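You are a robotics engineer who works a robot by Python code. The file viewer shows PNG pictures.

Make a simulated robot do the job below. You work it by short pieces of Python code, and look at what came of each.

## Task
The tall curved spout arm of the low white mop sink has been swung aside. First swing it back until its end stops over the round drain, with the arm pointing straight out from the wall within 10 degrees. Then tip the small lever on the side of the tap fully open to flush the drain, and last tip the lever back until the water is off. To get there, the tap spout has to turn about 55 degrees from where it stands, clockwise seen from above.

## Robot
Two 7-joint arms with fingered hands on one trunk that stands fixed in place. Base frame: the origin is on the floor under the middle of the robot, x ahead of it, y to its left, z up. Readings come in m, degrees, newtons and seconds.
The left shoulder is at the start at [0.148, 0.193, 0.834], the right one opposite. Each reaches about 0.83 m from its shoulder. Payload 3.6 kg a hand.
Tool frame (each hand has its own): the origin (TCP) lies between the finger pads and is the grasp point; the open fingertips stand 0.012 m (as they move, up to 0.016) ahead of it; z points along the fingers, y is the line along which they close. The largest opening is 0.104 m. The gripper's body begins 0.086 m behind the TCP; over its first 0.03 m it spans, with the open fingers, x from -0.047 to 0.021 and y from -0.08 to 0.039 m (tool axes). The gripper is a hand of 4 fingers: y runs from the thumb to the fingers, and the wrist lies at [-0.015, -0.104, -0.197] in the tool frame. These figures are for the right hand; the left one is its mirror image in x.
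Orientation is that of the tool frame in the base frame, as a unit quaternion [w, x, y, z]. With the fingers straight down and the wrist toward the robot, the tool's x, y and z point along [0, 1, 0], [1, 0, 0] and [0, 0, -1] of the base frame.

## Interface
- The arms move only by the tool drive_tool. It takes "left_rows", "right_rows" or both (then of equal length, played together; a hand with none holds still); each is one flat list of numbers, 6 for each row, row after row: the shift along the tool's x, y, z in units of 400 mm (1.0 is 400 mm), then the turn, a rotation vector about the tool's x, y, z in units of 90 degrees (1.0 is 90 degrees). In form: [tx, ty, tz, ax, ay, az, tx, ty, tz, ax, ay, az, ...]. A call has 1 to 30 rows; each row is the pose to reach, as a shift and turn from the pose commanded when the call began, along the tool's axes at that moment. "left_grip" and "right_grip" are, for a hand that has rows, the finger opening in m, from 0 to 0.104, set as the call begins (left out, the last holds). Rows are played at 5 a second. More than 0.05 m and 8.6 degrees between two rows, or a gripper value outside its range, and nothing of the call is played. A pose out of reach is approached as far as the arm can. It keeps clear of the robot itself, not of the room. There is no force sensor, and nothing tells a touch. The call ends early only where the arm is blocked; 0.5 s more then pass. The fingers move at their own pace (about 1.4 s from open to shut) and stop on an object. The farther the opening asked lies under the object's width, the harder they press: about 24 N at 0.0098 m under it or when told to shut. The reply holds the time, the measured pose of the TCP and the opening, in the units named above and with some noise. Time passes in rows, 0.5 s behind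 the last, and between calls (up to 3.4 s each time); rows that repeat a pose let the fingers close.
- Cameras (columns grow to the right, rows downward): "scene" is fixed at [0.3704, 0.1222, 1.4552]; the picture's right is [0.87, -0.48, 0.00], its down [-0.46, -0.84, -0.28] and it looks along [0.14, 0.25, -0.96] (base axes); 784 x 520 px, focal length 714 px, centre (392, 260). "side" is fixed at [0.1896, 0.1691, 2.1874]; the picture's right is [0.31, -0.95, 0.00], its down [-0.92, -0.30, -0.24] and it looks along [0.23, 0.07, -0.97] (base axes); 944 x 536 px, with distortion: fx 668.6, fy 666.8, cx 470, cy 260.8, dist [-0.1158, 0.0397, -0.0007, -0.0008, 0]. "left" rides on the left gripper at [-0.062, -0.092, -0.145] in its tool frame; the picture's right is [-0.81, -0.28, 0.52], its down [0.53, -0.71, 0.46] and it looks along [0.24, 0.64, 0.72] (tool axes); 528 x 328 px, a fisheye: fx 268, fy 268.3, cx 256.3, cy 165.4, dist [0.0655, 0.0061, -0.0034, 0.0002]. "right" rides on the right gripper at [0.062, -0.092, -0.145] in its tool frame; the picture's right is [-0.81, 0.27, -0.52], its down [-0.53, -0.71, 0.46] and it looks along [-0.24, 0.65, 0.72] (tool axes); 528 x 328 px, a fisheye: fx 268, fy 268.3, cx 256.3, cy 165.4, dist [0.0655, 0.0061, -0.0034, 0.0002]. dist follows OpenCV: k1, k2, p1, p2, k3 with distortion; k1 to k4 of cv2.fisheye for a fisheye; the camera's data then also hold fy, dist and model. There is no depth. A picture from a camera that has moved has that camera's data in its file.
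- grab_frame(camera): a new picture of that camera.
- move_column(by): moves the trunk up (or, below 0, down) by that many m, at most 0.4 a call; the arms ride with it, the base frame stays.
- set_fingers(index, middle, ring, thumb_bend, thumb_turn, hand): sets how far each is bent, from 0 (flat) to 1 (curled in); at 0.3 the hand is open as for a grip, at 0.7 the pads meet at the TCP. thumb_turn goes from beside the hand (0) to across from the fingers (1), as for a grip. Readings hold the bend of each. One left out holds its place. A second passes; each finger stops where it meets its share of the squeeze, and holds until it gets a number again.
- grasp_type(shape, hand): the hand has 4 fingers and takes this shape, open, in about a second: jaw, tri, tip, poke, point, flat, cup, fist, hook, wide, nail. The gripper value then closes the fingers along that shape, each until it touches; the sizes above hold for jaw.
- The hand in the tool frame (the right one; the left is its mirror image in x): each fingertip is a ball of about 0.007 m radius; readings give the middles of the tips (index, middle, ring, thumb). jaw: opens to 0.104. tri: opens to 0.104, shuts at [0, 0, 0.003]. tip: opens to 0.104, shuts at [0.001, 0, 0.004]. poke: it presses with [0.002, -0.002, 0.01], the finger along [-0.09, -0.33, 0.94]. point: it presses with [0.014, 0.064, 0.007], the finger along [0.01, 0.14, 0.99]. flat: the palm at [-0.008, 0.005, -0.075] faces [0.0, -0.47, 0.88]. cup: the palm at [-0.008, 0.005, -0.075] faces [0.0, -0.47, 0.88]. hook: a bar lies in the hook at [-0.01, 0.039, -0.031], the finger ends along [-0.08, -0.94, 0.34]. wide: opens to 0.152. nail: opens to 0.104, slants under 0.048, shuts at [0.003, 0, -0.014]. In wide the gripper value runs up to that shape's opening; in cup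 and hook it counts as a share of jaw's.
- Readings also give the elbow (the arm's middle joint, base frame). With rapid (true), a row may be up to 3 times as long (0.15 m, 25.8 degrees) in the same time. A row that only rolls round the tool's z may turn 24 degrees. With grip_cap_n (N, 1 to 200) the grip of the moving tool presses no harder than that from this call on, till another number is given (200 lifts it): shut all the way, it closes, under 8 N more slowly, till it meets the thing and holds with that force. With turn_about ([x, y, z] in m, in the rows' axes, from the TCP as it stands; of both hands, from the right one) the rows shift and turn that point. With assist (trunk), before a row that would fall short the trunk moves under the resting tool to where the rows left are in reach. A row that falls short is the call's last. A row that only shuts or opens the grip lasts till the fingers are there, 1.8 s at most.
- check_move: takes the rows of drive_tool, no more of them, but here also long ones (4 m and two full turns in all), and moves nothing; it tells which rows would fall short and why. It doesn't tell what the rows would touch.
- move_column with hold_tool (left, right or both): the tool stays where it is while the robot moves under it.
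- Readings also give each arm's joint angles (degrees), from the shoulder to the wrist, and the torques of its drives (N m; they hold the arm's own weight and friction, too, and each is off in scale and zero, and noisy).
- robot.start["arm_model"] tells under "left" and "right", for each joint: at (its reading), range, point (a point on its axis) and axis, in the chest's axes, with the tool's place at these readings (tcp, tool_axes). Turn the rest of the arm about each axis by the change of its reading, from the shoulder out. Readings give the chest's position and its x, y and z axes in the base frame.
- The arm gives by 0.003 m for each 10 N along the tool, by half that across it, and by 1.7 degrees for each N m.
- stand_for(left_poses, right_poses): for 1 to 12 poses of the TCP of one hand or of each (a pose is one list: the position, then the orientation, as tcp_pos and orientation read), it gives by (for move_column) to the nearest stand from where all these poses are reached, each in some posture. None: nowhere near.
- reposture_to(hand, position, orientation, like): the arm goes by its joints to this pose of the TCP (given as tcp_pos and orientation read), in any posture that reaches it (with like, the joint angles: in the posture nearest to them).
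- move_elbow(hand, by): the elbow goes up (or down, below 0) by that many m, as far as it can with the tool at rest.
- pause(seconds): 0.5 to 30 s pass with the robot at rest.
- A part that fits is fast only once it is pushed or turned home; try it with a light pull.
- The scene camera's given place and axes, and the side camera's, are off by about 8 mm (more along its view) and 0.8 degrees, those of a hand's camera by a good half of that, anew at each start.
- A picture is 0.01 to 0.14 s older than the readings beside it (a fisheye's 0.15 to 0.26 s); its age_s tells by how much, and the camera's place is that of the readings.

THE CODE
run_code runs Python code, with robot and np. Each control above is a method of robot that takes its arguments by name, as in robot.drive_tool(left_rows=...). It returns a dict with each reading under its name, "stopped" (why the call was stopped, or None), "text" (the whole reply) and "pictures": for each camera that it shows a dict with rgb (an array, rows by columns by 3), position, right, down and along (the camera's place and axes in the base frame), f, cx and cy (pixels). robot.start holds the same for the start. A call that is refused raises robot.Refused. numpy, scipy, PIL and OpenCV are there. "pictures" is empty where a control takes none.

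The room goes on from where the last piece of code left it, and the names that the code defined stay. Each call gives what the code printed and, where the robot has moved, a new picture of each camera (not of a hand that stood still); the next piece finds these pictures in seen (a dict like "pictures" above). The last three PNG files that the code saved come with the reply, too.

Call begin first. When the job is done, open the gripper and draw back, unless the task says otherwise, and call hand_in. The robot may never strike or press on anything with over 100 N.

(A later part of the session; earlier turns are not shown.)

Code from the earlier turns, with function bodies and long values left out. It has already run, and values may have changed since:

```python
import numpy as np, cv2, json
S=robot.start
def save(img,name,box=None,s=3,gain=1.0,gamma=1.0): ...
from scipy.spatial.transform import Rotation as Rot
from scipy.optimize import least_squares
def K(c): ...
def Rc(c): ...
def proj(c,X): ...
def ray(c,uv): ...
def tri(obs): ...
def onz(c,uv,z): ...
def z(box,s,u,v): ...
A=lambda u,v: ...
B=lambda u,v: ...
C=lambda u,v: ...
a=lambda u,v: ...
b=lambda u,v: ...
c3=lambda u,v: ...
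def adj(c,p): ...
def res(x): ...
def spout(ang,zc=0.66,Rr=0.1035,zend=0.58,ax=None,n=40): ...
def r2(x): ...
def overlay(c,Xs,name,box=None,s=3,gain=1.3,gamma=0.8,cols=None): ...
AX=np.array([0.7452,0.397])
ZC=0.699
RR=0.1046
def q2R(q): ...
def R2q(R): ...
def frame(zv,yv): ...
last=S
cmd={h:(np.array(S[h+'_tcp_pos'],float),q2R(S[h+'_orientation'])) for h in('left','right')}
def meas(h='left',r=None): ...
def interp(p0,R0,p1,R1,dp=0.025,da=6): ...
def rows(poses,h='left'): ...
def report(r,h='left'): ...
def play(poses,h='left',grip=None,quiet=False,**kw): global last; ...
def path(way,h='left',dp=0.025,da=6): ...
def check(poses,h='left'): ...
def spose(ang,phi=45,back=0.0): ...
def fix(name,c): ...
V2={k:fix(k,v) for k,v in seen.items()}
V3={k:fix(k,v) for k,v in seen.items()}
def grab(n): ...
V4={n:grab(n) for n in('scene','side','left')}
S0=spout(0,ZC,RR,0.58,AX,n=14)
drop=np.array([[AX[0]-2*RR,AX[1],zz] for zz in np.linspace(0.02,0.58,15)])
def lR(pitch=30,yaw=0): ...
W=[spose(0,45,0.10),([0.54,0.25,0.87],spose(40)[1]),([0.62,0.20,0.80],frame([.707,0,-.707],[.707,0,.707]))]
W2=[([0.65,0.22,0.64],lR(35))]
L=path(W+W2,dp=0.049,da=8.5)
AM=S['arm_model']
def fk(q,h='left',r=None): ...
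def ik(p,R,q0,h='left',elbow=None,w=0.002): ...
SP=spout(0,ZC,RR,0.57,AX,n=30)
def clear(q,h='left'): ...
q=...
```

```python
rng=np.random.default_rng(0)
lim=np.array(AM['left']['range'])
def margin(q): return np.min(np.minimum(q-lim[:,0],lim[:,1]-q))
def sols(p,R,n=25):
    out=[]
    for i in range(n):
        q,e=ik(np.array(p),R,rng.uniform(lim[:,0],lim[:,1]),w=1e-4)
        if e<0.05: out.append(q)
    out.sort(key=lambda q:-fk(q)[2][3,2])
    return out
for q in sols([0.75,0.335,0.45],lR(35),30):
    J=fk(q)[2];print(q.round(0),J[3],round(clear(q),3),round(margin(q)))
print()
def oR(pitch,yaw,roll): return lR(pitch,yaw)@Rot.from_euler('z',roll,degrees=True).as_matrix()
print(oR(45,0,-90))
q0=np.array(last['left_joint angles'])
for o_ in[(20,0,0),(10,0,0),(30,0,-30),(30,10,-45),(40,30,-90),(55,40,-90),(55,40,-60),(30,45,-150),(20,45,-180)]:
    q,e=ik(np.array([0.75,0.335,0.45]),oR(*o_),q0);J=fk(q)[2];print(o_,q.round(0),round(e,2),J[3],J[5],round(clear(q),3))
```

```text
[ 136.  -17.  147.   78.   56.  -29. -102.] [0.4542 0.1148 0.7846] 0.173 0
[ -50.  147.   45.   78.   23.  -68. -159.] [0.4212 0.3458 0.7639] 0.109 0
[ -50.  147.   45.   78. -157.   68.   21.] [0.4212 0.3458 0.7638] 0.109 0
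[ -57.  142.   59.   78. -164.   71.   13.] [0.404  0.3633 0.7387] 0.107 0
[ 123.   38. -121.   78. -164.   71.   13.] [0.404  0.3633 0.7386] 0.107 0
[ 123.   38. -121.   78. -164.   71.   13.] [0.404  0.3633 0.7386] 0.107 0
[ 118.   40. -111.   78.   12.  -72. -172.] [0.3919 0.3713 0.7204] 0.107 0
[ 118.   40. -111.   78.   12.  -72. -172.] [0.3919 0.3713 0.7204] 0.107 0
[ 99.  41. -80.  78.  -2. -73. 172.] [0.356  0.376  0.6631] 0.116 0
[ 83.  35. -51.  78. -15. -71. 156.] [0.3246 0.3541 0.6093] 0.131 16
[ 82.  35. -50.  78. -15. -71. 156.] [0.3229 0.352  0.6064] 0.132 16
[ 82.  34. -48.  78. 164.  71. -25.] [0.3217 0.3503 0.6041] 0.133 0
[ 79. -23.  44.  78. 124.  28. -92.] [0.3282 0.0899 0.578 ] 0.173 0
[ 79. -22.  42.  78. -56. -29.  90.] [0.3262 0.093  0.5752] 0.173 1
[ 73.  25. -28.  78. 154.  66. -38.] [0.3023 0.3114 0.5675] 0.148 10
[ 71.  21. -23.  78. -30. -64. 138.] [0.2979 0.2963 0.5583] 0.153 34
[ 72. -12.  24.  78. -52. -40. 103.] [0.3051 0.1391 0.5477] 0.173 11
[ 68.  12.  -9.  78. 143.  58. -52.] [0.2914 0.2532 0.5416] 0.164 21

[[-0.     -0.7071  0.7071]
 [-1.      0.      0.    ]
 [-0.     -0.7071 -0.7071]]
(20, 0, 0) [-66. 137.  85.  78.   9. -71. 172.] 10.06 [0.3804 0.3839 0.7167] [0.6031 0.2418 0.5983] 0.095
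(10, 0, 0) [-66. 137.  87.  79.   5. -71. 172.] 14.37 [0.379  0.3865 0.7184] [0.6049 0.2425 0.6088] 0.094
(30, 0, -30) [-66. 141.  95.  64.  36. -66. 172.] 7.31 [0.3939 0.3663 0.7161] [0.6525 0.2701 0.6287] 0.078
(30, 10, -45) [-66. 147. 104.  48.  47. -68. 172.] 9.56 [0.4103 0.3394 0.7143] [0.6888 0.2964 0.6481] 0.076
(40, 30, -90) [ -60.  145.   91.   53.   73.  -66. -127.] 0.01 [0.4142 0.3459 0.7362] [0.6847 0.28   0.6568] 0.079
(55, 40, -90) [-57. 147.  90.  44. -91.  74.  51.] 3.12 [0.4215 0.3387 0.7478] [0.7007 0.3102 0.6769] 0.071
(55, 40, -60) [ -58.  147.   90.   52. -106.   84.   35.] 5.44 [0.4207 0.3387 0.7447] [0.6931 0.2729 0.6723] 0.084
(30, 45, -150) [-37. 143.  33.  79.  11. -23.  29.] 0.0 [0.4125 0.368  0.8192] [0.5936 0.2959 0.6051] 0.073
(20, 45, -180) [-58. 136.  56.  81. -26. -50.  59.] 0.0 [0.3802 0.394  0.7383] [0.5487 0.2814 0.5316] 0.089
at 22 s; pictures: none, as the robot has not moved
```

```python
HP=np.array([[x_,y_,z_] for x_ in(-0.024,0.047) for y_ in(-0.068,0.074) for z_ in(-0.129,0.011)]+[[-0.062,-0.092,-0.145],[0,0,0]])
def sim(qa,qb,n=11):
    for t in np.linspace(0,1,n):
        q=qa+(qb-qa)*t;p,R,J=fk(q);H=p+HP@R.T
        print(round(t,1),p,'elb',J[3],'wr',J[5],'fore',round(clear(q),3),'hand',np.min(np.linalg.norm(H[:,None]-SP[None],axis=2)).round(3),'maxx',H[:,0].max().round(3))
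qa=np.array(last['left_joint angles'])
for tp,tR in[([0.62,0.17,0.70],lR(20)),([0.60,0.15,0.74],oR(20,0,45))]:
    qb,e=ik(np.array(tp),tR,[45,25,0,120,-20,-60,130],elbow=0.58);print(qb.round(0),e)
    sim(qa,qb)
```

```text
[  80.   18.  -43.  129.  -42. -115.  128.] 0.006574518015182109
0.0 [0.6184 0.2007 0.8   ] elb [0.2824 0.4774 0.8399] wr [0.4051 0.2165 0.8657] fore 0.233 hand 0.152 maxx 0.679
0.1 [0.6172 0.3048 0.8092] elb [0.2335 0.4949 0.8411] wr [0.4036 0.2614 0.8598] fore 0.225 hand 0.061 maxx 0.678
0.2 [0.5947 0.399  0.8078] elb [0.1874 0.5045 0.8233] wr [0.3956 0.3048 0.8469] fore 0.204 hand 0.014 maxx 0.651
0.3 [0.5615 0.4718 0.7882] elb [0.1508 0.5054 0.7887] wr [0.385  0.339  0.8242] fore 0.189 hand 0.031 maxx 0.609
0.4 [0.5312 0.515  0.7503] elb [0.1293 0.4968 0.7418] wr [0.3779 0.3575 0.7924] fore 0.179 hand 0.063 maxx 0.568
0.5 [0.5156 0.5242 0.7018] elb [0.1265 0.4786 0.6891] wr [0.3795 0.3553 0.7566] fore 0.168 hand 0.069 maxx 0.542
0.6 [0.5208 0.4995 0.6555] elb [0.1434 0.4511 0.6381] wr [0.3918 0.3304 0.7248] fore 0.16 hand 0.045 maxx 0.553
0.7 [0.5448 0.4444 0.6252] elb [0.1781 0.4151 0.5962] wr [0.4116 0.2837 0.7058] fore 0.168 hand 0.011 maxx 0.579
0.8 [0.5784 0.3655 0.6213] elb [0.226  0.3721 0.5694] wr [0.4311 0.2194 0.7052] fore 0.205 hand 0.047 maxx 0.612
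0.9 [0.6081 0.271  0.6476] elb [0.2807 0.3236 0.5615] wr [0.4401 0.144  0.7231] fore 0.24 hand 0.072 maxx 0.636
1.0 [0.62 0.17 0.7 ] elb [0.3348 0.2717 0.5735] wr [0.4295 0.0656 0.7533] fore 0.237 hand 0.159 maxx 0.639
[ 77.  29. -50. 138. -51. -97.  96.] 0.0013983708258200847
0.0 [0.6184 0.2007 0.8   ] elb [0.2824 0.4774 0.8399] wr [0.4051 0.2165 0.8657] fore 0.233 hand 0.152 maxx 0.679
0.1 [0.6172 0.2872 0.8048] elb [0.2388 0.4933 0.8424] wr [0.4018 0.2544 0.8556] fore 0.227 hand 0.072 maxx 0.678
0.2 [0.601  0.3649 0.8023] elb [0.1972 0.5031 0.8284] wr [0.3934 0.2906 0.8401] fore 0.209 hand 0.005 maxx 0.661
0.3 [0.5773 0.425  0.7872] elb [0.163  0.506  0.7995] wr [0.3828 0.3185 0.8176] fore 0.196 hand 0.026 maxx 0.634
0.4 [0.5556 0.4606 0.7595] elb [0.141  0.5012 0.7592] wr [0.3744 0.3326 0.7886] fore 0.188 hand 0.026 maxx 0.608
0.5 [0.5443 0.4679 0.7247] elb [0.1345 0.4884 0.7124] wr [0.3719 0.329  0.7569] fore 0.183 hand 0.026 maxx 0.593
0.6 [0.5475 0.4464 0.6922] elb [0.145  0.4678 0.6652] wr [0.3767 0.3064 0.7286] fore 0.185 hand 0.017 maxx 0.592
0.7 [0.5634 0.3981 0.6722] elb [0.1716 0.44   0.6238] wr [0.3865 0.2662 0.7097] fore 0.199 hand 0.015 maxx 0.605
0.8 [0.5847 0.3279 0.6727] elb [0.2113 0.4057 0.5933] wr [0.3958 0.2121 0.7041] fore 0.229 hand 0.051 maxx 0.624
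0.9 [0.6007 0.2425 0.6965] elb [0.2597 0.3664 0.5779] wr [0.3975 0.15   0.7118] fore 0.25 hand 0.097 maxx 0.638
1.0 [0.6  0.15 0.74] elb [0.311  0.3235 0.5792] wr [0.3857 0.0868 0.7281] fore 0.237 hand 0.167 maxx 0.634
at 22 s; pictures: none, as the robot has not moved
```

```python
qa=np.array(last['left_joint angles'])
qb,e=ik(np.array([0.67,0.22,0.60]),lR(30),[60,20,-20,110,-30,-80,135],elbow=0.55);print(qb.round(0),e)
N=5
def cost(x):
    Q=np.vstack([qa,x.reshape(-1,7),qb]);r=[]
    for i in range(len(Q)-1):
        r+=list((Q[i+1]-Q[i])/60)
        for t in(0.33,0.67,1.0):
            q=Q[i]+(Q[i+1]-Q[i])*t;p,R,J=fk(q);H=p+HP@R.T
            d=np.min(np.linalg.norm(H[:,None]-SP[None],axis=2))
            r+=[max(0,0.15-d)*60,max(0,0.17-clear(q))*60,max(0,H[:,0].max()-0.72)*60,max(0,0.10-H[:,1].min())*10,max(0,0.37-J[5,0])*40,max(0,H[:,2].max()-0.95)*40,max(0,0.5-H[:,2].min())*40,max(0,10-margin(q))/20]
    return np.array(r)
x0=np.array([qa+(qb-qa)*t for t in np.arange(1,N)/N]);x0[:,5]=-25
o=least_squares(cost,x0.ravel(),max_nfev=40)
Q=np.vstack([qa,o.x.reshape(-1,7),qb]);print(Q.round(0))
for i in range(N): sim(Q[i],Q[i+1],3)
```

```text
[ 70.  18. -31. 115. -34. -98. 128.] 0.00030500992352935685
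[[-33. 110.  91. 140.  20. -71.  83.]
 [-22. 104.  72. 133.   4. -31. 101.]
 [  1.  91.  49. 135.  -6.   2. 118.]
 [ 37.  65.  15. 138. -10.  25. 132.]
 [ 47.  14.  -9. 141.  -6.  -6. 141.]
 [ 70.  18. -31. 115. -34. -98. 128.]]
0.0 [0.6184 0.2007 0.8   ] elb [0.2824 0.4774 0.8399] wr [0.4051 0.2165 0.8657] fore 0.233 hand 0.152 maxx 0.679
0.5 [0.6315 0.1744 0.8095] elb [0.2674 0.4834 0.844 ] wr [0.4219 0.2388 0.8538] fore 0.217 hand 0.17 maxx 0.697
1.0 [0.6262 0.1538 0.8043] elb [0.2519 0.4889 0.8452] wr [0.4354 0.2651 0.8398] fore 0.194 hand 0.154 maxx 0.698
0.0 [0.6262 0.1538 0.8043] elb [0.2519 0.4889 0.8452] wr [0.4354 0.2651 0.8398] fore 0.194 hand 0.154 maxx 0.698
0.5 [0.5858 0.1466 0.8132] elb [0.2154 0.4993 0.8396] wr [0.4205 0.295  0.8398] fore 0.187 hand 0.149 maxx 0.663
1.0 [0.5342 0.1365 0.813 ] elb [0.1844 0.5049 0.8206] wr [0.4051 0.3182 0.8338] fore 0.184 hand 0.153 maxx 0.615
0.0 [0.5342 0.1365 0.813 ] elb [0.1844 0.5049 0.8206] wr [0.4051 0.3182 0.8338] fore 0.184 hand 0.153 maxx 0.615
0.5 [0.4934 0.1449 0.8239] elb [0.151  0.5015 0.76  ] wr [0.3865 0.3411 0.8108] fore 0.182 hand 0.152 maxx 0.576
1.0 [0.442  0.1189 0.844 ] elb [0.1595 0.4793 0.6883] wr [0.3863 0.3273 0.7845] fore 0.178 hand 0.18 maxx 0.523
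0.0 [0.442  0.1189 0.844 ] elb [0.1595 0.4793 0.6883] wr [0.3863 0.3273 0.7845] fore 0.178 hand 0.18 maxx 0.523
0.5 [0.4822 0.1299 0.8576] elb [0.1622 0.3939 0.5755] wr [0.3841 0.2754 0.7188] fore 0.195 hand 0.14 maxx 0.57
1.0 [0.5103 0.1096 0.8729] elb [0.1829 0.2668 0.5129] wr [0.384  0.1854 0.7045] fore 0.261 hand 0.162 maxx 0.597
0.0 [0.5103 0.1096 0.8729] elb [0.1829 0.2668 0.5129] wr [0.384  0.1854 0.7045] fore 0.261 hand 0.162 maxx 0.597
0.5 [0.6618 0.1171 0.7154] elb [0.241  0.2722 0.526 ] wr [0.4413 0.1493 0.6949] fore 0.261 hand 0.156 maxx 0.715
1.0 [0.67 0.22 0.6 ] elb [0.2943 0.278  0.5497] wr [0.4916 0.1156 0.6856] fore 0.245 hand 0.103 maxx 0.692
at 22 s; pictures: none, as the robot has not moved
```

```python
WQ=[np.array(v,float) for v in([-22,104,72,133,4,-31,101],[37,65,15,138,-10,25,132],[58,28,-18,134,-12,-18,138])]+[qb]
sim(WQ[0],WQ[1],6);print();sim(WQ[1],WQ[2],5);print();sim(WQ[2],WQ[3],5)
def repost(q,h='left'):
    global last
    p,R,J=fk(q,h)
    r=robot.reposture_to(hand=h,position=p.tolist(),orientation=R2q(R),like=[float(v) for v in q]);last=r;cmd[h]=(p,R);report(r,h);return r
r=repost(WQ[0]);print(r['text'])
```

```text
0.0 [0.6262 0.1543 0.8036] elb [0.2513 0.4892 0.8442] wr [0.4357 0.2662 0.8389] fore 0.193 hand 0.153 maxx 0.698
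0.2 [0.6003 0.172  0.8122] elb [0.2097 0.5007 0.8358] wr [0.4194 0.3011 0.8383] fore 0.184 hand 0.136 maxx 0.675
0.4 [0.5684 0.1777 0.8177] elb [0.1753 0.5057 0.8117] wr [0.4026 0.3274 0.8302] fore 0.181 hand 0.131 maxx 0.646
0.6 [0.5315 0.1688 0.8229] elb [0.1532 0.5039 0.7754] wr [0.3894 0.3416 0.8156] fore 0.181 hand 0.137 maxx 0.612
0.8 [0.4891 0.147  0.8306] elb [0.147  0.4951 0.732 ] wr [0.3833 0.3414 0.798 ] fore 0.18 hand 0.153 maxx 0.572
1.0 [0.4395 0.1172 0.8413] elb [0.1585 0.4791 0.6879] wr [0.3853 0.3262 0.7825] fore 0.179 hand 0.182 maxx 0.521

0.0 [0.4395 0.1172 0.8413] elb [0.1585 0.4791 0.6879] wr [0.3853 0.3262 0.7825] fore 0.179 hand 0.182 maxx 0.521
0.2 [0.4822 0.1261 0.8433] elb [0.167  0.453  0.6413] wr [0.393  0.3097 0.7516] fore 0.172 hand 0.155 maxx 0.568
0.5 [0.5202 0.1245 0.8388] elb [0.1835 0.419  0.6009] wr [0.4032 0.2793 0.7274] fore 0.179 hand 0.131 maxx 0.607
0.8 [0.5521 0.107  0.8315] elb [0.2062 0.3781 0.5687] wr [0.4137 0.237  0.7131] fore 0.202 hand 0.15 maxx 0.639
1.0 [0.575  0.071  0.8264] elb [0.2331 0.3317 0.5466] wr [0.4213 0.1856 0.7109] fore 0.237 hand 0.178 maxx 0.66

0.0 [0.575  0.071  0.8264] elb [0.2331 0.3317 0.5466] wr [0.4213 0.1856 0.7109] fore 0.237 hand 0.178 maxx 0.66
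0.2 [0.6429 0.0978 0.7652] elb [0.2483 0.3186 0.5453] wr [0.4407 0.1709 0.7033] fore 0.238 hand 0.155 maxx 0.713
0.5 [0.682  0.1369 0.7017] elb [0.2637 0.3053 0.5453] wr [0.459  0.1542 0.6965] fore 0.239 hand 0.144 maxx 0.732
0.8 [0.6903 0.1805 0.6444] elb [0.2791 0.2917 0.5468] wr [0.476  0.1357 0.6906] fore 0.242 hand 0.116 maxx 0.728
1.0 [0.67 0.22 0.6 ] elb [0.2943 0.278  0.5497] wr [0.4916 0.1156 0.6856] fore 0.245 hand 0.103 maxx 0.692
t 23.0 stopped None pos [0.6263 0.1551 0.8039] err mm [0.1 0.8 0.3] deg [ 0.2 -0.1 -0.1] w 0.0685
  joints [-26.6, 103.9, 74.9, 132.7, 2.1, -30.8, 101.2] elbow [0.2492, 0.4889, 0.8474] tq [7.24, 0.78, 10.81, -0.99, -0.54, -0.09, -0.03]
clock: 23.0
left_tcp_pos: [0.6263, 0.1551, 0.8039]
left_orientation: [0.408, 0.737, 0.509, 0.177]
left_gripper_width: 0.0685
left_shape: jaw
left_bend: [0.43, 0.43, 0.43, 0.44, 0.99]
left_fingertips: [[-0.0063, 0.042, 0.0043], [0.0112, 0.0414, 0.0041], [0.0287, 0.0418, 0.0004], [0.0007, -0.0432, 0.0032]]
left_joint angles: [-26.6, 103.9, 74.9, 132.7, 2.1, -30.8, 101.2]
left_joint torques: [7.24, 0.78, 10.81, -0.99, -0.54, -0.09, -0.03]
left_elbow: [0.2492, 0.4889, 0.8474]
right_tcp_pos: [0.598, -0.0726, 0.8542]
right_orientation: [0.0, 0.707, 0.707, 0.001]
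right_gripper_width: 0.1036
right_shape: jaw
right_bend: [0.3, 0.3, 0.3, 0.3, 0.97]
right_fingertips: [[0.0055, 0.058, 0.0035], [-0.0106, 0.0591, 0.0039], [-0.028, 0.058, 0.0002], [0.0005, -0.0587, 0.0025]]
right_joint angles: [150.4, 30.0, -64.0, 101.3, 72.2, -106.7, 64.1]
right_joint torques: [13.67, -0.06, 6.55, -1.03, -0.53, 0.12, -0.09]
right_elbow: [0.4211, -0.3263, 0.9026]
trunk travel left (down, up): [-0.056, 0.48]
chest position: [0.1371, 0.0005, 0.8389]
chest axes: [[0.6865, 0.0001, -0.7272], [0.0, 1.0, 0.0001], [0.7272, 0.0, 0.6865]]
at 23 s; pictures: scene, left, side
```

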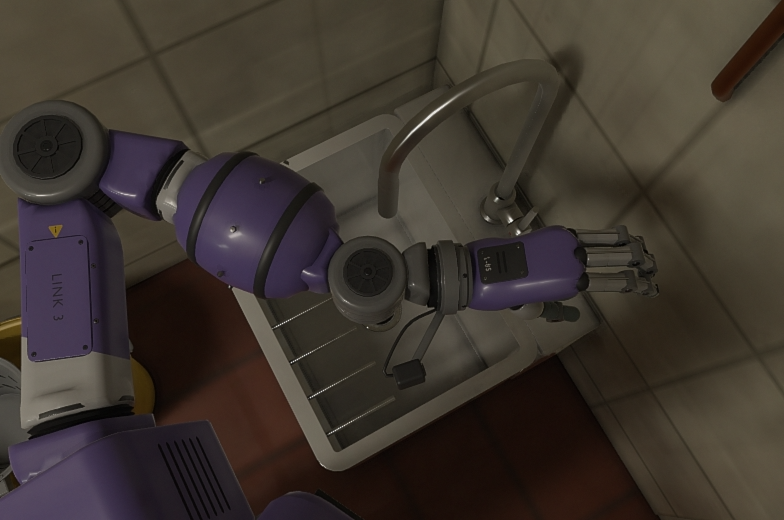

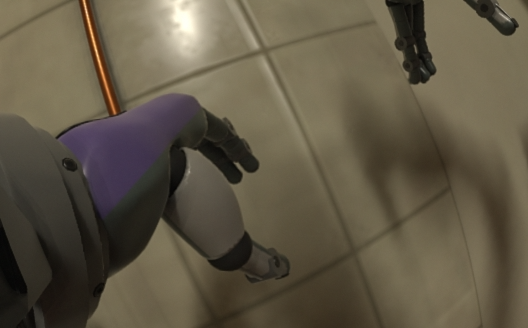

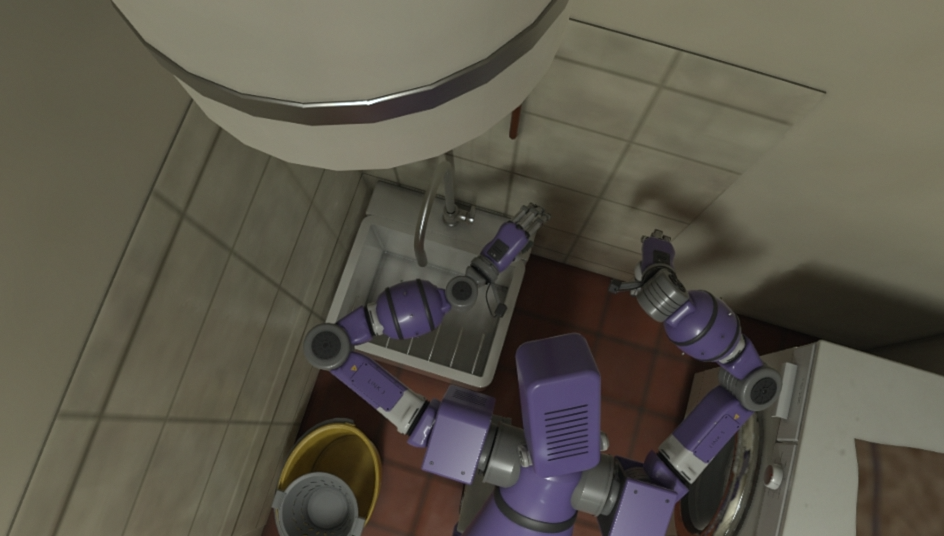

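```python
sim(np.array(last['left_joint angles']),WQ[1],6)
r=repost(WQ[1])
WQ[2]=np.array([56,32,-18,133,-12,-32,138.])
sim(np.array(last['left_joint angles']),WQ[2],6);print();sim(WQ[2],WQ[3],5)
```

```text
0.0 [0.6263 0.1546 0.8039] elb [0.251  0.4892 0.8466] wr [0.4359 0.2667 0.8393] fore 0.193 hand 0.152 maxx 0.698
0.2 [0.6    0.1729 0.8142] elb [0.2088 0.5006 0.8419] wr [0.4191 0.3017 0.8415] fore 0.185 hand 0.137 maxx 0.674
0.4 [0.5678 0.1794 0.8214] elb [0.1732 0.5056 0.8199] wr [0.4015 0.3284 0.8357] fore 0.184 hand 0.133 maxx 0.645
0.6 [0.5307 0.1707 0.8284] elb [0.1503 0.5039 0.7842] wr [0.3877 0.3427 0.8227] fore 0.185 hand 0.139 maxx 0.612
0.8 [0.488  0.1481 0.8382] elb [0.1445 0.495  0.7407] wr [0.3814 0.3422 0.8063] fore 0.184 hand 0.156 maxx 0.571
1.0 [0.4377 0.1172 0.8514] elb [0.1576 0.4791 0.6964] wr [0.3839 0.3261 0.7923] fore 0.183 hand 0.185 maxx 0.519
t 25.9 stopped None pos [0.4371 0.1186 0.8526] err mm [-0.6  1.4  1.2] deg [ 0.1 -0.1  0.2] w 0.0685
  joints [45.7, 109.3, -16.6, 138.0, 64.2, 50.8, 61.5] elbow [0.1795, 0.4892, 0.9189] tq [4.27, 5.84, 8.6, -0.64, 0.26, 0.73, 0.02]
0.0 [0.4363 0.1177 0.8523] elb [0.179  0.4903 0.9193] wr [0.3823 0.3268 0.7938] fore 0.184 hand 0.186 maxx 0.517
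0.2 [0.4442 0.1073 0.8111] elb [0.1771 0.5049 0.8375] wr [0.3869 0.3187 0.7657] fore 0.176 hand 0.183 maxx 0.531
0.4 [0.4721 0.0948 0.7797] elb [0.1812 0.4969 0.7548] wr [0.3935 0.3006 0.7404] fore 0.175 hand 0.178 maxx 0.56
0.6 [0.5161 0.0858 0.7638] elb [0.1908 0.4668 0.6778] wr [0.4016 0.2732 0.7207] fore 0.183 hand 0.171 maxx 0.604
0.8 [0.5669 0.0878 0.7642] elb [0.2045 0.4169 0.6122] wr [0.4105 0.2381 0.7093] fore 0.203 hand 0.166 maxx 0.651
1.0 [0.6121 0.1061 0.7742] elb [0.2205 0.3507 0.5632] wr [0.4188 0.1975 0.7081] fore 0.23 hand 0.142 maxx 0.686

0.0 [0.6121 0.1061 0.7742] elb [0.2205 0.3507 0.5632] wr [0.4188 0.1975 0.7081] fore 0.23 hand 0.142 maxx 0.686
0.2 [0.656  0.1352 0.7255] elb [0.2382 0.3332 0.5587] wr [0.4382 0.181  0.7024] fore 0.231 hand 0.13 maxx 0.713
0.5 [0.6796 0.1668 0.6796] elb [0.2564 0.3152 0.5565] wr [0.4566 0.1617 0.6984] fore 0.235 hand 0.119 maxx 0.726
0.8 [0.683  0.1964 0.6406] elb [0.2747 0.2967 0.5566] wr [0.4738 0.1397 0.6963] fore 0.241 hand 0.102 maxx 0.718
1.0 [0.6683 0.2198 0.6114] elb [0.2929 0.2778 0.5591] wr [0.4894 0.1154 0.696 ] fore 0.247 hand 0.103 maxx 0.69
at 26 s; pictures: scene, left, side
```

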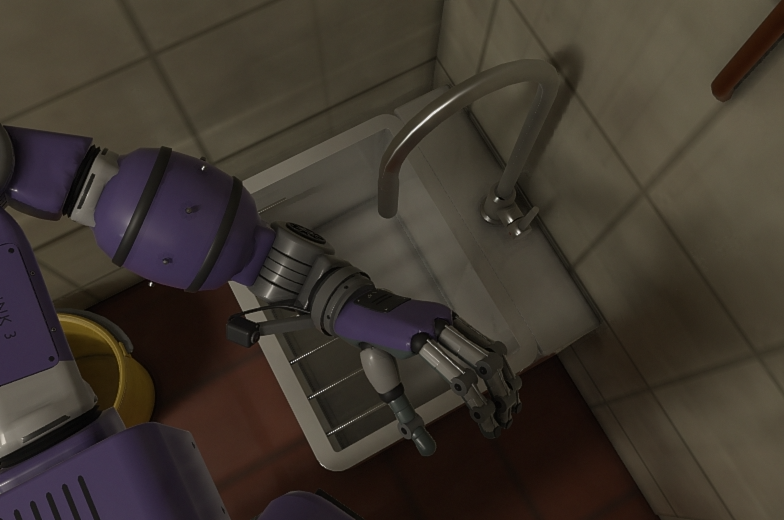

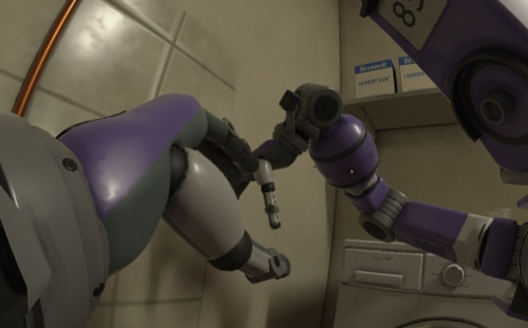

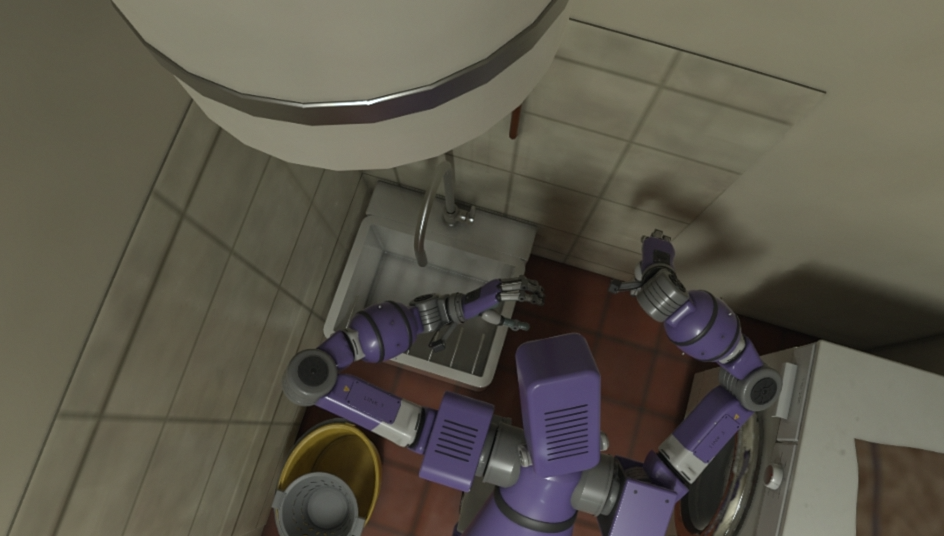

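```python
r=robot.move_elbow(hand='left',by=-0.27);last=r;report(r);print(r['text'][:300])
```

```text
t 28.8 stopped None pos [0.4376 0.1184 0.8525] err mm [-0.1  1.2  1.1] deg [0.2 0.  0. ] w 0.0685
  joints [104.7, 95.2, -63.5, 138.8, 48.1, 34.3, 78.6] elbow [0.1583, 0.5025, 0.8257] tq [3.38, 2.86, 9.16, 0.01, 0.44, 0.66, -0.03]
clock: 28.8
left_tcp_pos: [0.4376, 0.1184, 0.8525]
left_orientation: [0.616, 0.729, 0.24, -0.179]
left_gripper_width: 0.0685
left_shape: jaw
left_bend: [0.43, 0.43, 0.43, 0.44, 0.99]
left_fingertips: [[-0.0063, 0.042, 0.0043], [0.0112, 0.0414, 0.0041], [0.0287, 0.0418, 0.0004], [0.0007, -0.0432, 0.0
at 29 s; pictures: scene, side
```

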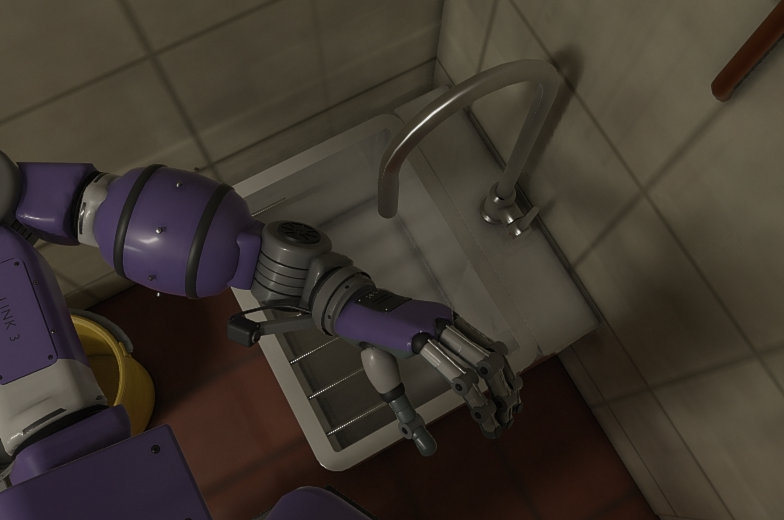

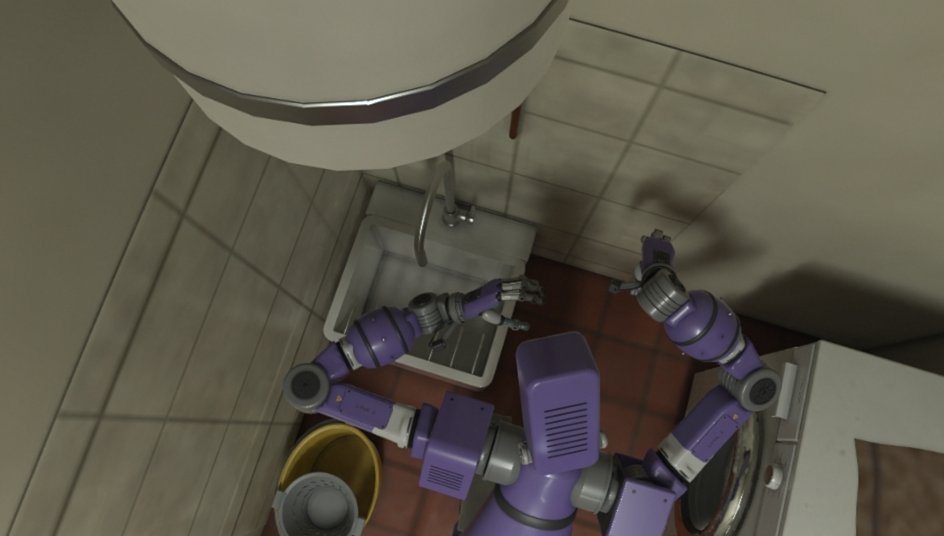

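```python
p,R=cmd['left']
r=play(path([(p+[0.05,-0.04,-0.10],R)]),'left')
r=robot.move_elbow(hand='left',by=-0.2);last=r;report(r)
print(clear(np.array(r['left_joint angles'])))
```

```text
t 30.3 stopped None pos [0.4889 0.0788 0.7519] err mm [1.2 1.6 0.5] deg [0.2 0.  0. ] w 0.0685
  joints [95.5, 76.3, -69.3, 127.4, 43.4, 34.1, 64.8] elbow [0.238, 0.4875, 0.7533] tq [6.95, 3.74, 10.13, 2.94, 0.4, 0.67, -0.04]
t 32.6 stopped None pos [0.4881 0.0792 0.753 ] err mm [0.4 2.  1.6] deg [ 0.2 -0.   0.1] w 0.0685
  joints [49.3, 35.9, 0.2, 127.5, -52.7, 39.2, 151.9] elbow [0.1933, 0.3763, 0.5581] tq [5.58, 3.75, 5.87, 4.94, 0.67, -0.35, -0.06]
0.1505866101447297
at 33 s; pictures: scene, left, side
```

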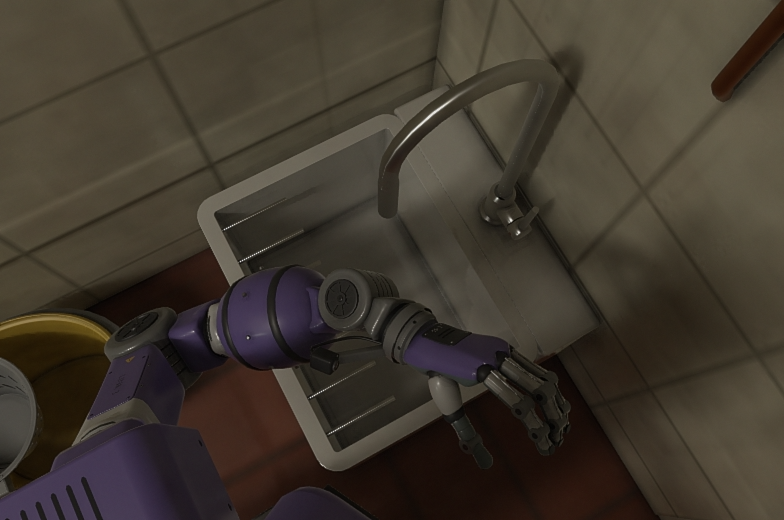

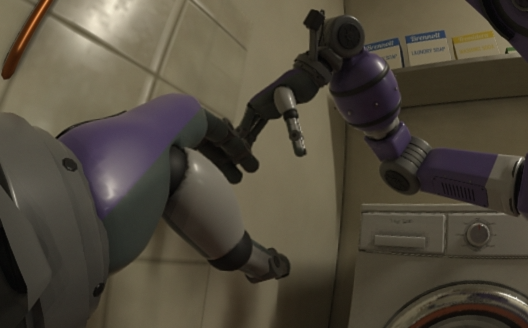

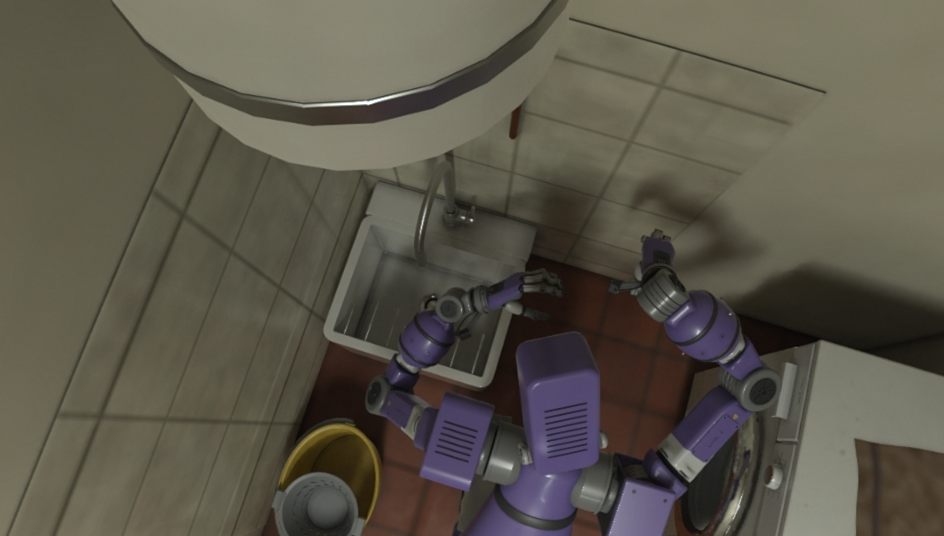

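```python
qa=np.array(last['left_joint angles']);q3=np.array([58,26,-16,126,-45,-40,145.])
sim(qa,q3,6)
L=[fk(qa+(q3-qa)*t)[:2] for t in np.linspace(0,1,15)[1:]]
ok=min(np.min(np.linalg.norm((p+HP@R.T)[:,None]-SP[None],axis=2)) for p,R in L)>0.1 and max((p+HP@R.T)[:,0].max() for p,R in L)<0.75
print(ok)
if ok: r=play(L,'left')
```

```text
0.0 [0.4871 0.078  0.7529] elb [0.192  0.3757 0.561 ] wr [0.4332 0.2871 0.6943] fore 0.151 hand 0.186 maxx 0.568
0.2 [0.5312 0.0887 0.7813] elb [0.2    0.3655 0.5552] wr [0.4379 0.2704 0.6899] fore 0.16 hand 0.166 maxx 0.614
0.4 [0.5722 0.1091 0.7985] elb [0.2083 0.355  0.5501] wr [0.4422 0.2528 0.6867] fore 0.172 hand 0.134 maxx 0.654
0.6 [0.6082 0.1355 0.8025] elb [0.2169 0.3443 0.5456] wr [0.4459 0.2346 0.6845] fore 0.186 hand 0.109 maxx 0.685
0.8 [0.6372 0.1637 0.7927] elb [0.2256 0.3334 0.5419] wr [0.449  0.2157 0.6834] fore 0.201 hand 0.097 maxx 0.705
1.0 [0.6574 0.1899 0.7702] elb [0.2344 0.3222 0.5388] wr [0.4513 0.1964 0.6834] fore 0.216 hand 0.084 maxx 0.713
False
at 33 s; pictures: none, as the robot has not moved
```

```python
q3=np.array([60,27,-24,126,-40,-36,142.])
sim(qa,q3,6)
L=[fk(qa+(q3-qa)*t)[:2] for t in np.linspace(0,1,15)[1:]]
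ok=min(np.min(np.linalg.norm((p+HP@R.T)[:,None]-SP[None],axis=2)) for p,R in L)>0.1 and max((p+HP@R.T)[:,0].max() for p,R in L)<0.75
print(ok)
if ok: r=play(L,'left')
```

```text
0.0 [0.4871 0.078  0.7529] elb [0.192  0.3757 0.561 ] wr [0.4332 0.2871 0.6943] fore 0.151 hand 0.186 maxx 0.568
0.2 [0.5252 0.0789 0.778 ] elb [0.2018 0.3657 0.5557] wr [0.4385 0.2645 0.6879] fore 0.164 hand 0.178 maxx 0.609
0.4 [0.5624 0.0862 0.7914] elb [0.2117 0.3555 0.5511] wr [0.4427 0.241  0.6828] fore 0.182 hand 0.16 maxx 0.646
0.6 [0.597  0.0964 0.7913] elb [0.2219 0.3451 0.5473] wr [0.4454 0.2167 0.6789] fore 0.202 hand 0.149 maxx 0.678
0.8 [0.6268 0.1063 0.7777] elb [0.2321 0.3345 0.5443] wr [0.4467 0.192  0.6763] fore 0.22 hand 0.149 maxx 0.703
1.0 [0.6494 0.1135 0.7519] elb [0.2424 0.3238 0.5421] wr [0.4463 0.167  0.6748] fore 0.237 hand 0.147 maxx 0.717
True
t 35.9 stopped None pos [0.6491 0.1138 0.751 ] err mm [-0.3  0.3 -0.9] deg [0.2 0.2 0.1] w 0.0685
  joints [60.0, 27.3, -24.1, 126.1, -40.0, -36.2, 142.0] elbow [0.2414, 0.3241, 0.5439] tq [7.86, 1.56, 5.65, 6.87, -0.58, 0.37, -0.14]
at 36 s; pictures: scene, left, side
```

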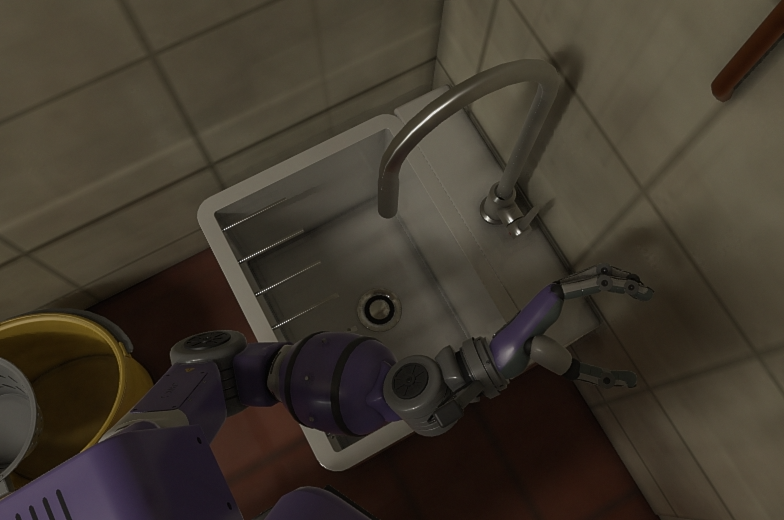

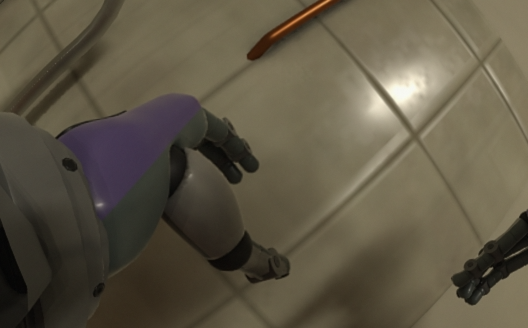

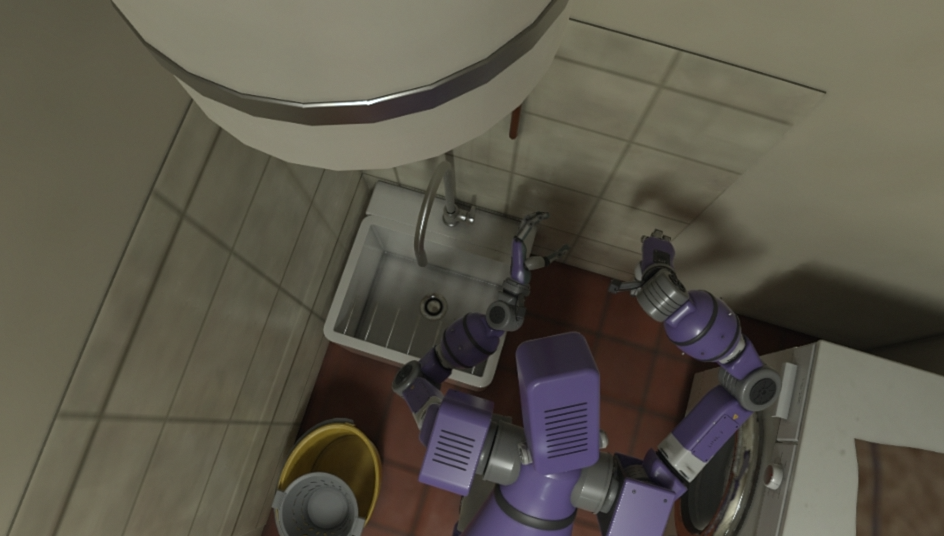

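```python
r=robot.grasp_type(shape='tip',hand='left');last=r;print(r['left_fingertips'],r['left_bend'])
r=play(path([([0.66,0.17,0.58],lR(25)),([0.67,0.25,0.46],lR(35,10))]),'left',grip=0.05)
print(r['left_fingertips'],clear(np.array(r['left_joint angles'])))
V5={n:grab(n) for n in('scene','left')}
save(V5['left']['rgb'],'a.png',None,3,1.5,0.8)
```

```text
[[0.0002, 0.0547, 0.0033], [0.0094, -0.0043, -0.0459], [0.0244, -0.0073, -0.0511], [0.0002, -0.0595, 0.0015]] [0.32, 0.92, 0.93, 0.33, 0.98]
t 40.6 stopped None pos [0.6693 0.2493 0.459 ] err mm [-0.7 -0.7 -1. ] deg [-0.  -0.3  0.1] w 0.0497
  joints [62.9, 11.8, -27.0, 94.2, -43.5, -87.8, 141.7] elbow [0.2639, 0.2436, 0.5217] tq [9.16, -0.61, 3.46, 6.9, -1.23, 0.28, 0.01]
[[0.0003, 0.0329, 0.0036], [0.0084, -0.0028, -0.0467], [0.0251, -0.0063, -0.0567], [0.0003, -0.0328, 0.0026]] 0.2599885654011125
at 41 s; pictures: scene, left, side, a.png
```

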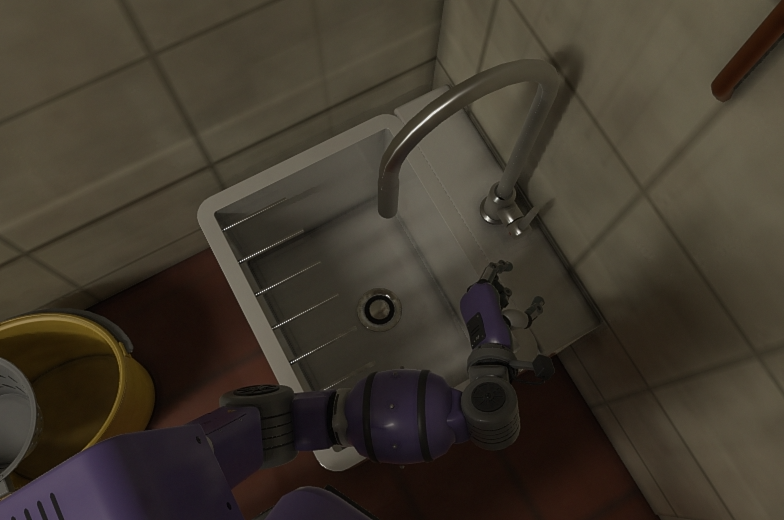

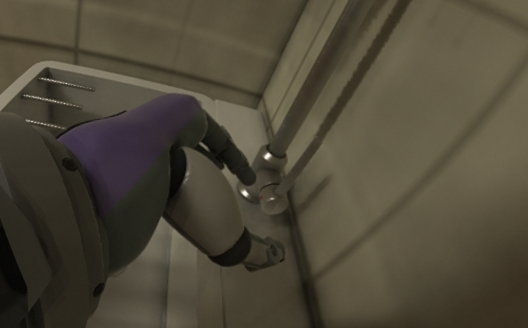

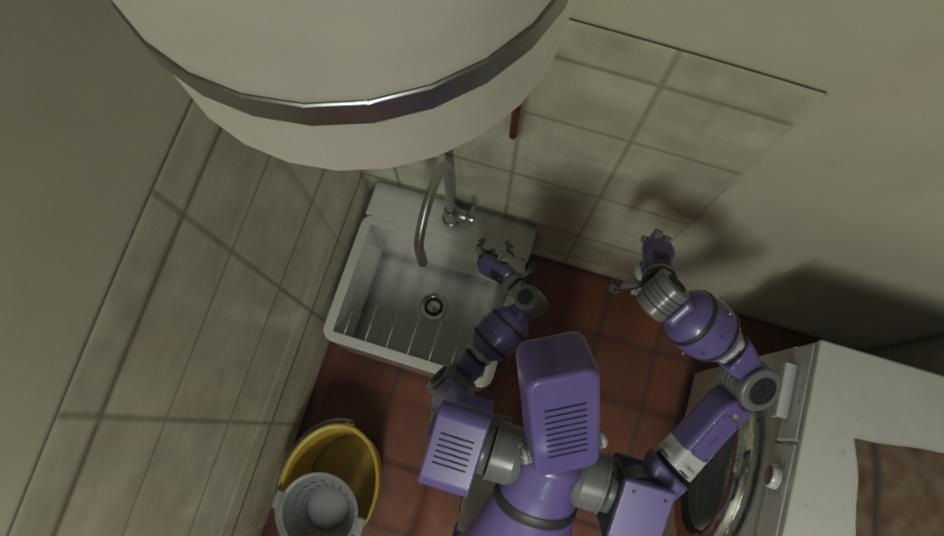

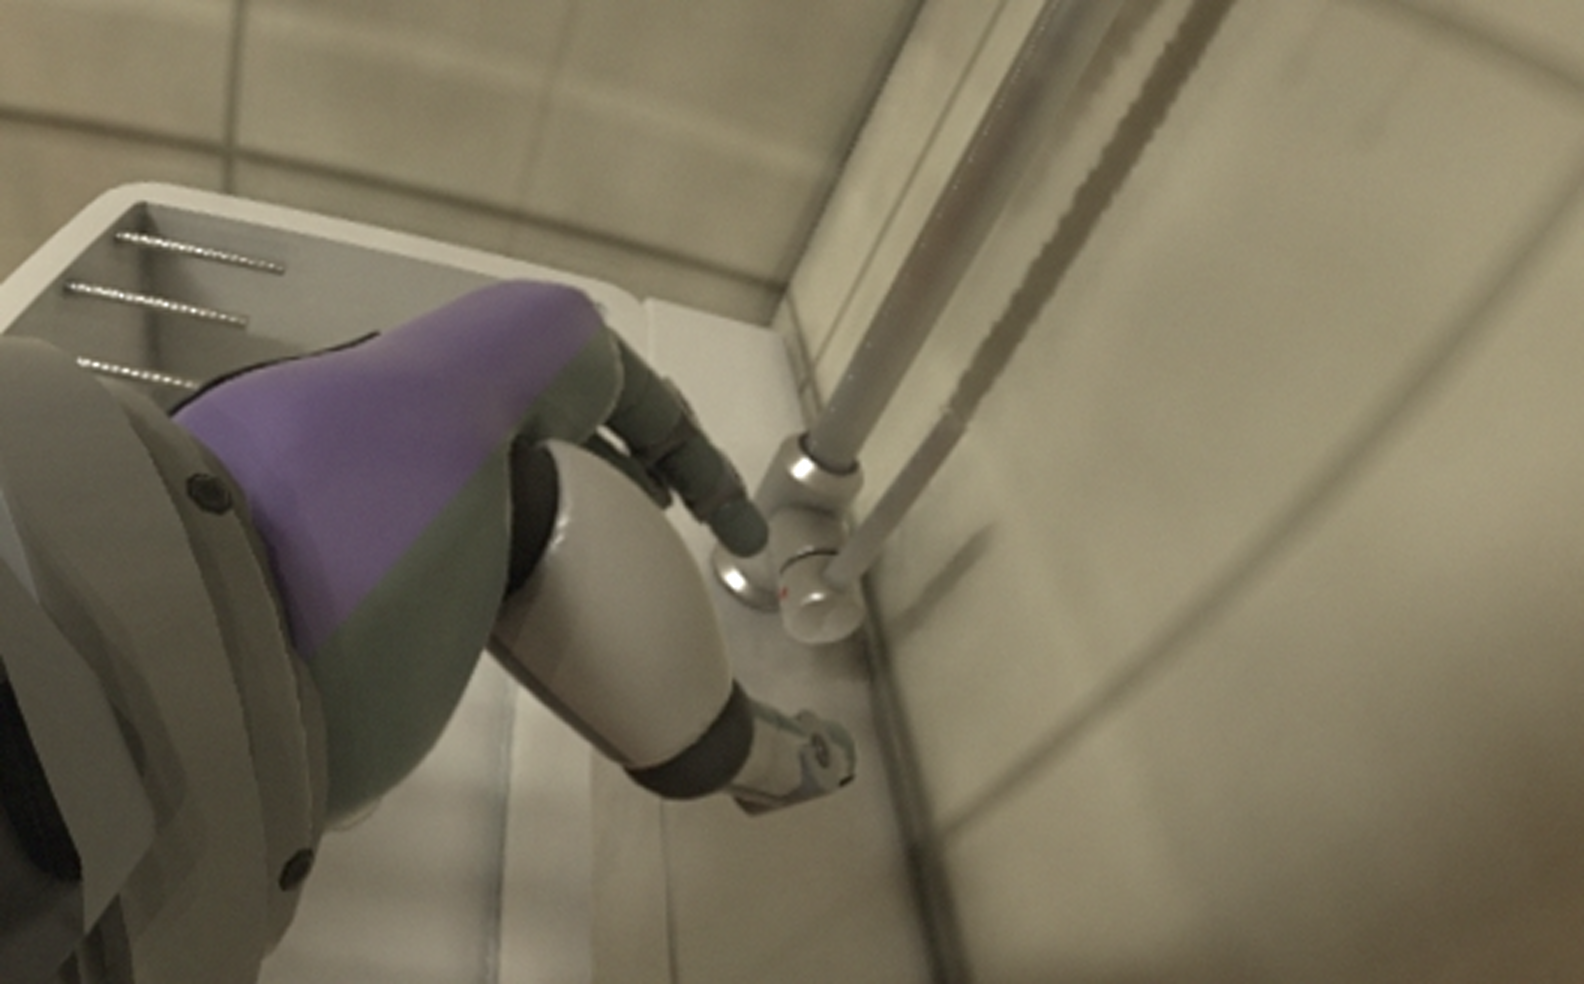

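```python
save(V5['left']['rgb'],'a.png',(230,125,340,225),9,1.6,0.8)
save(V3['left']['rgb'],'b.png',(370,185,470,255),10,1.8,0.8)
save(V2['left']['rgb'],'c.png',(390,185,470,260),10,1.8,0.8)
```

```text
at 41 s; pictures: a.png, b.png, c.png
```

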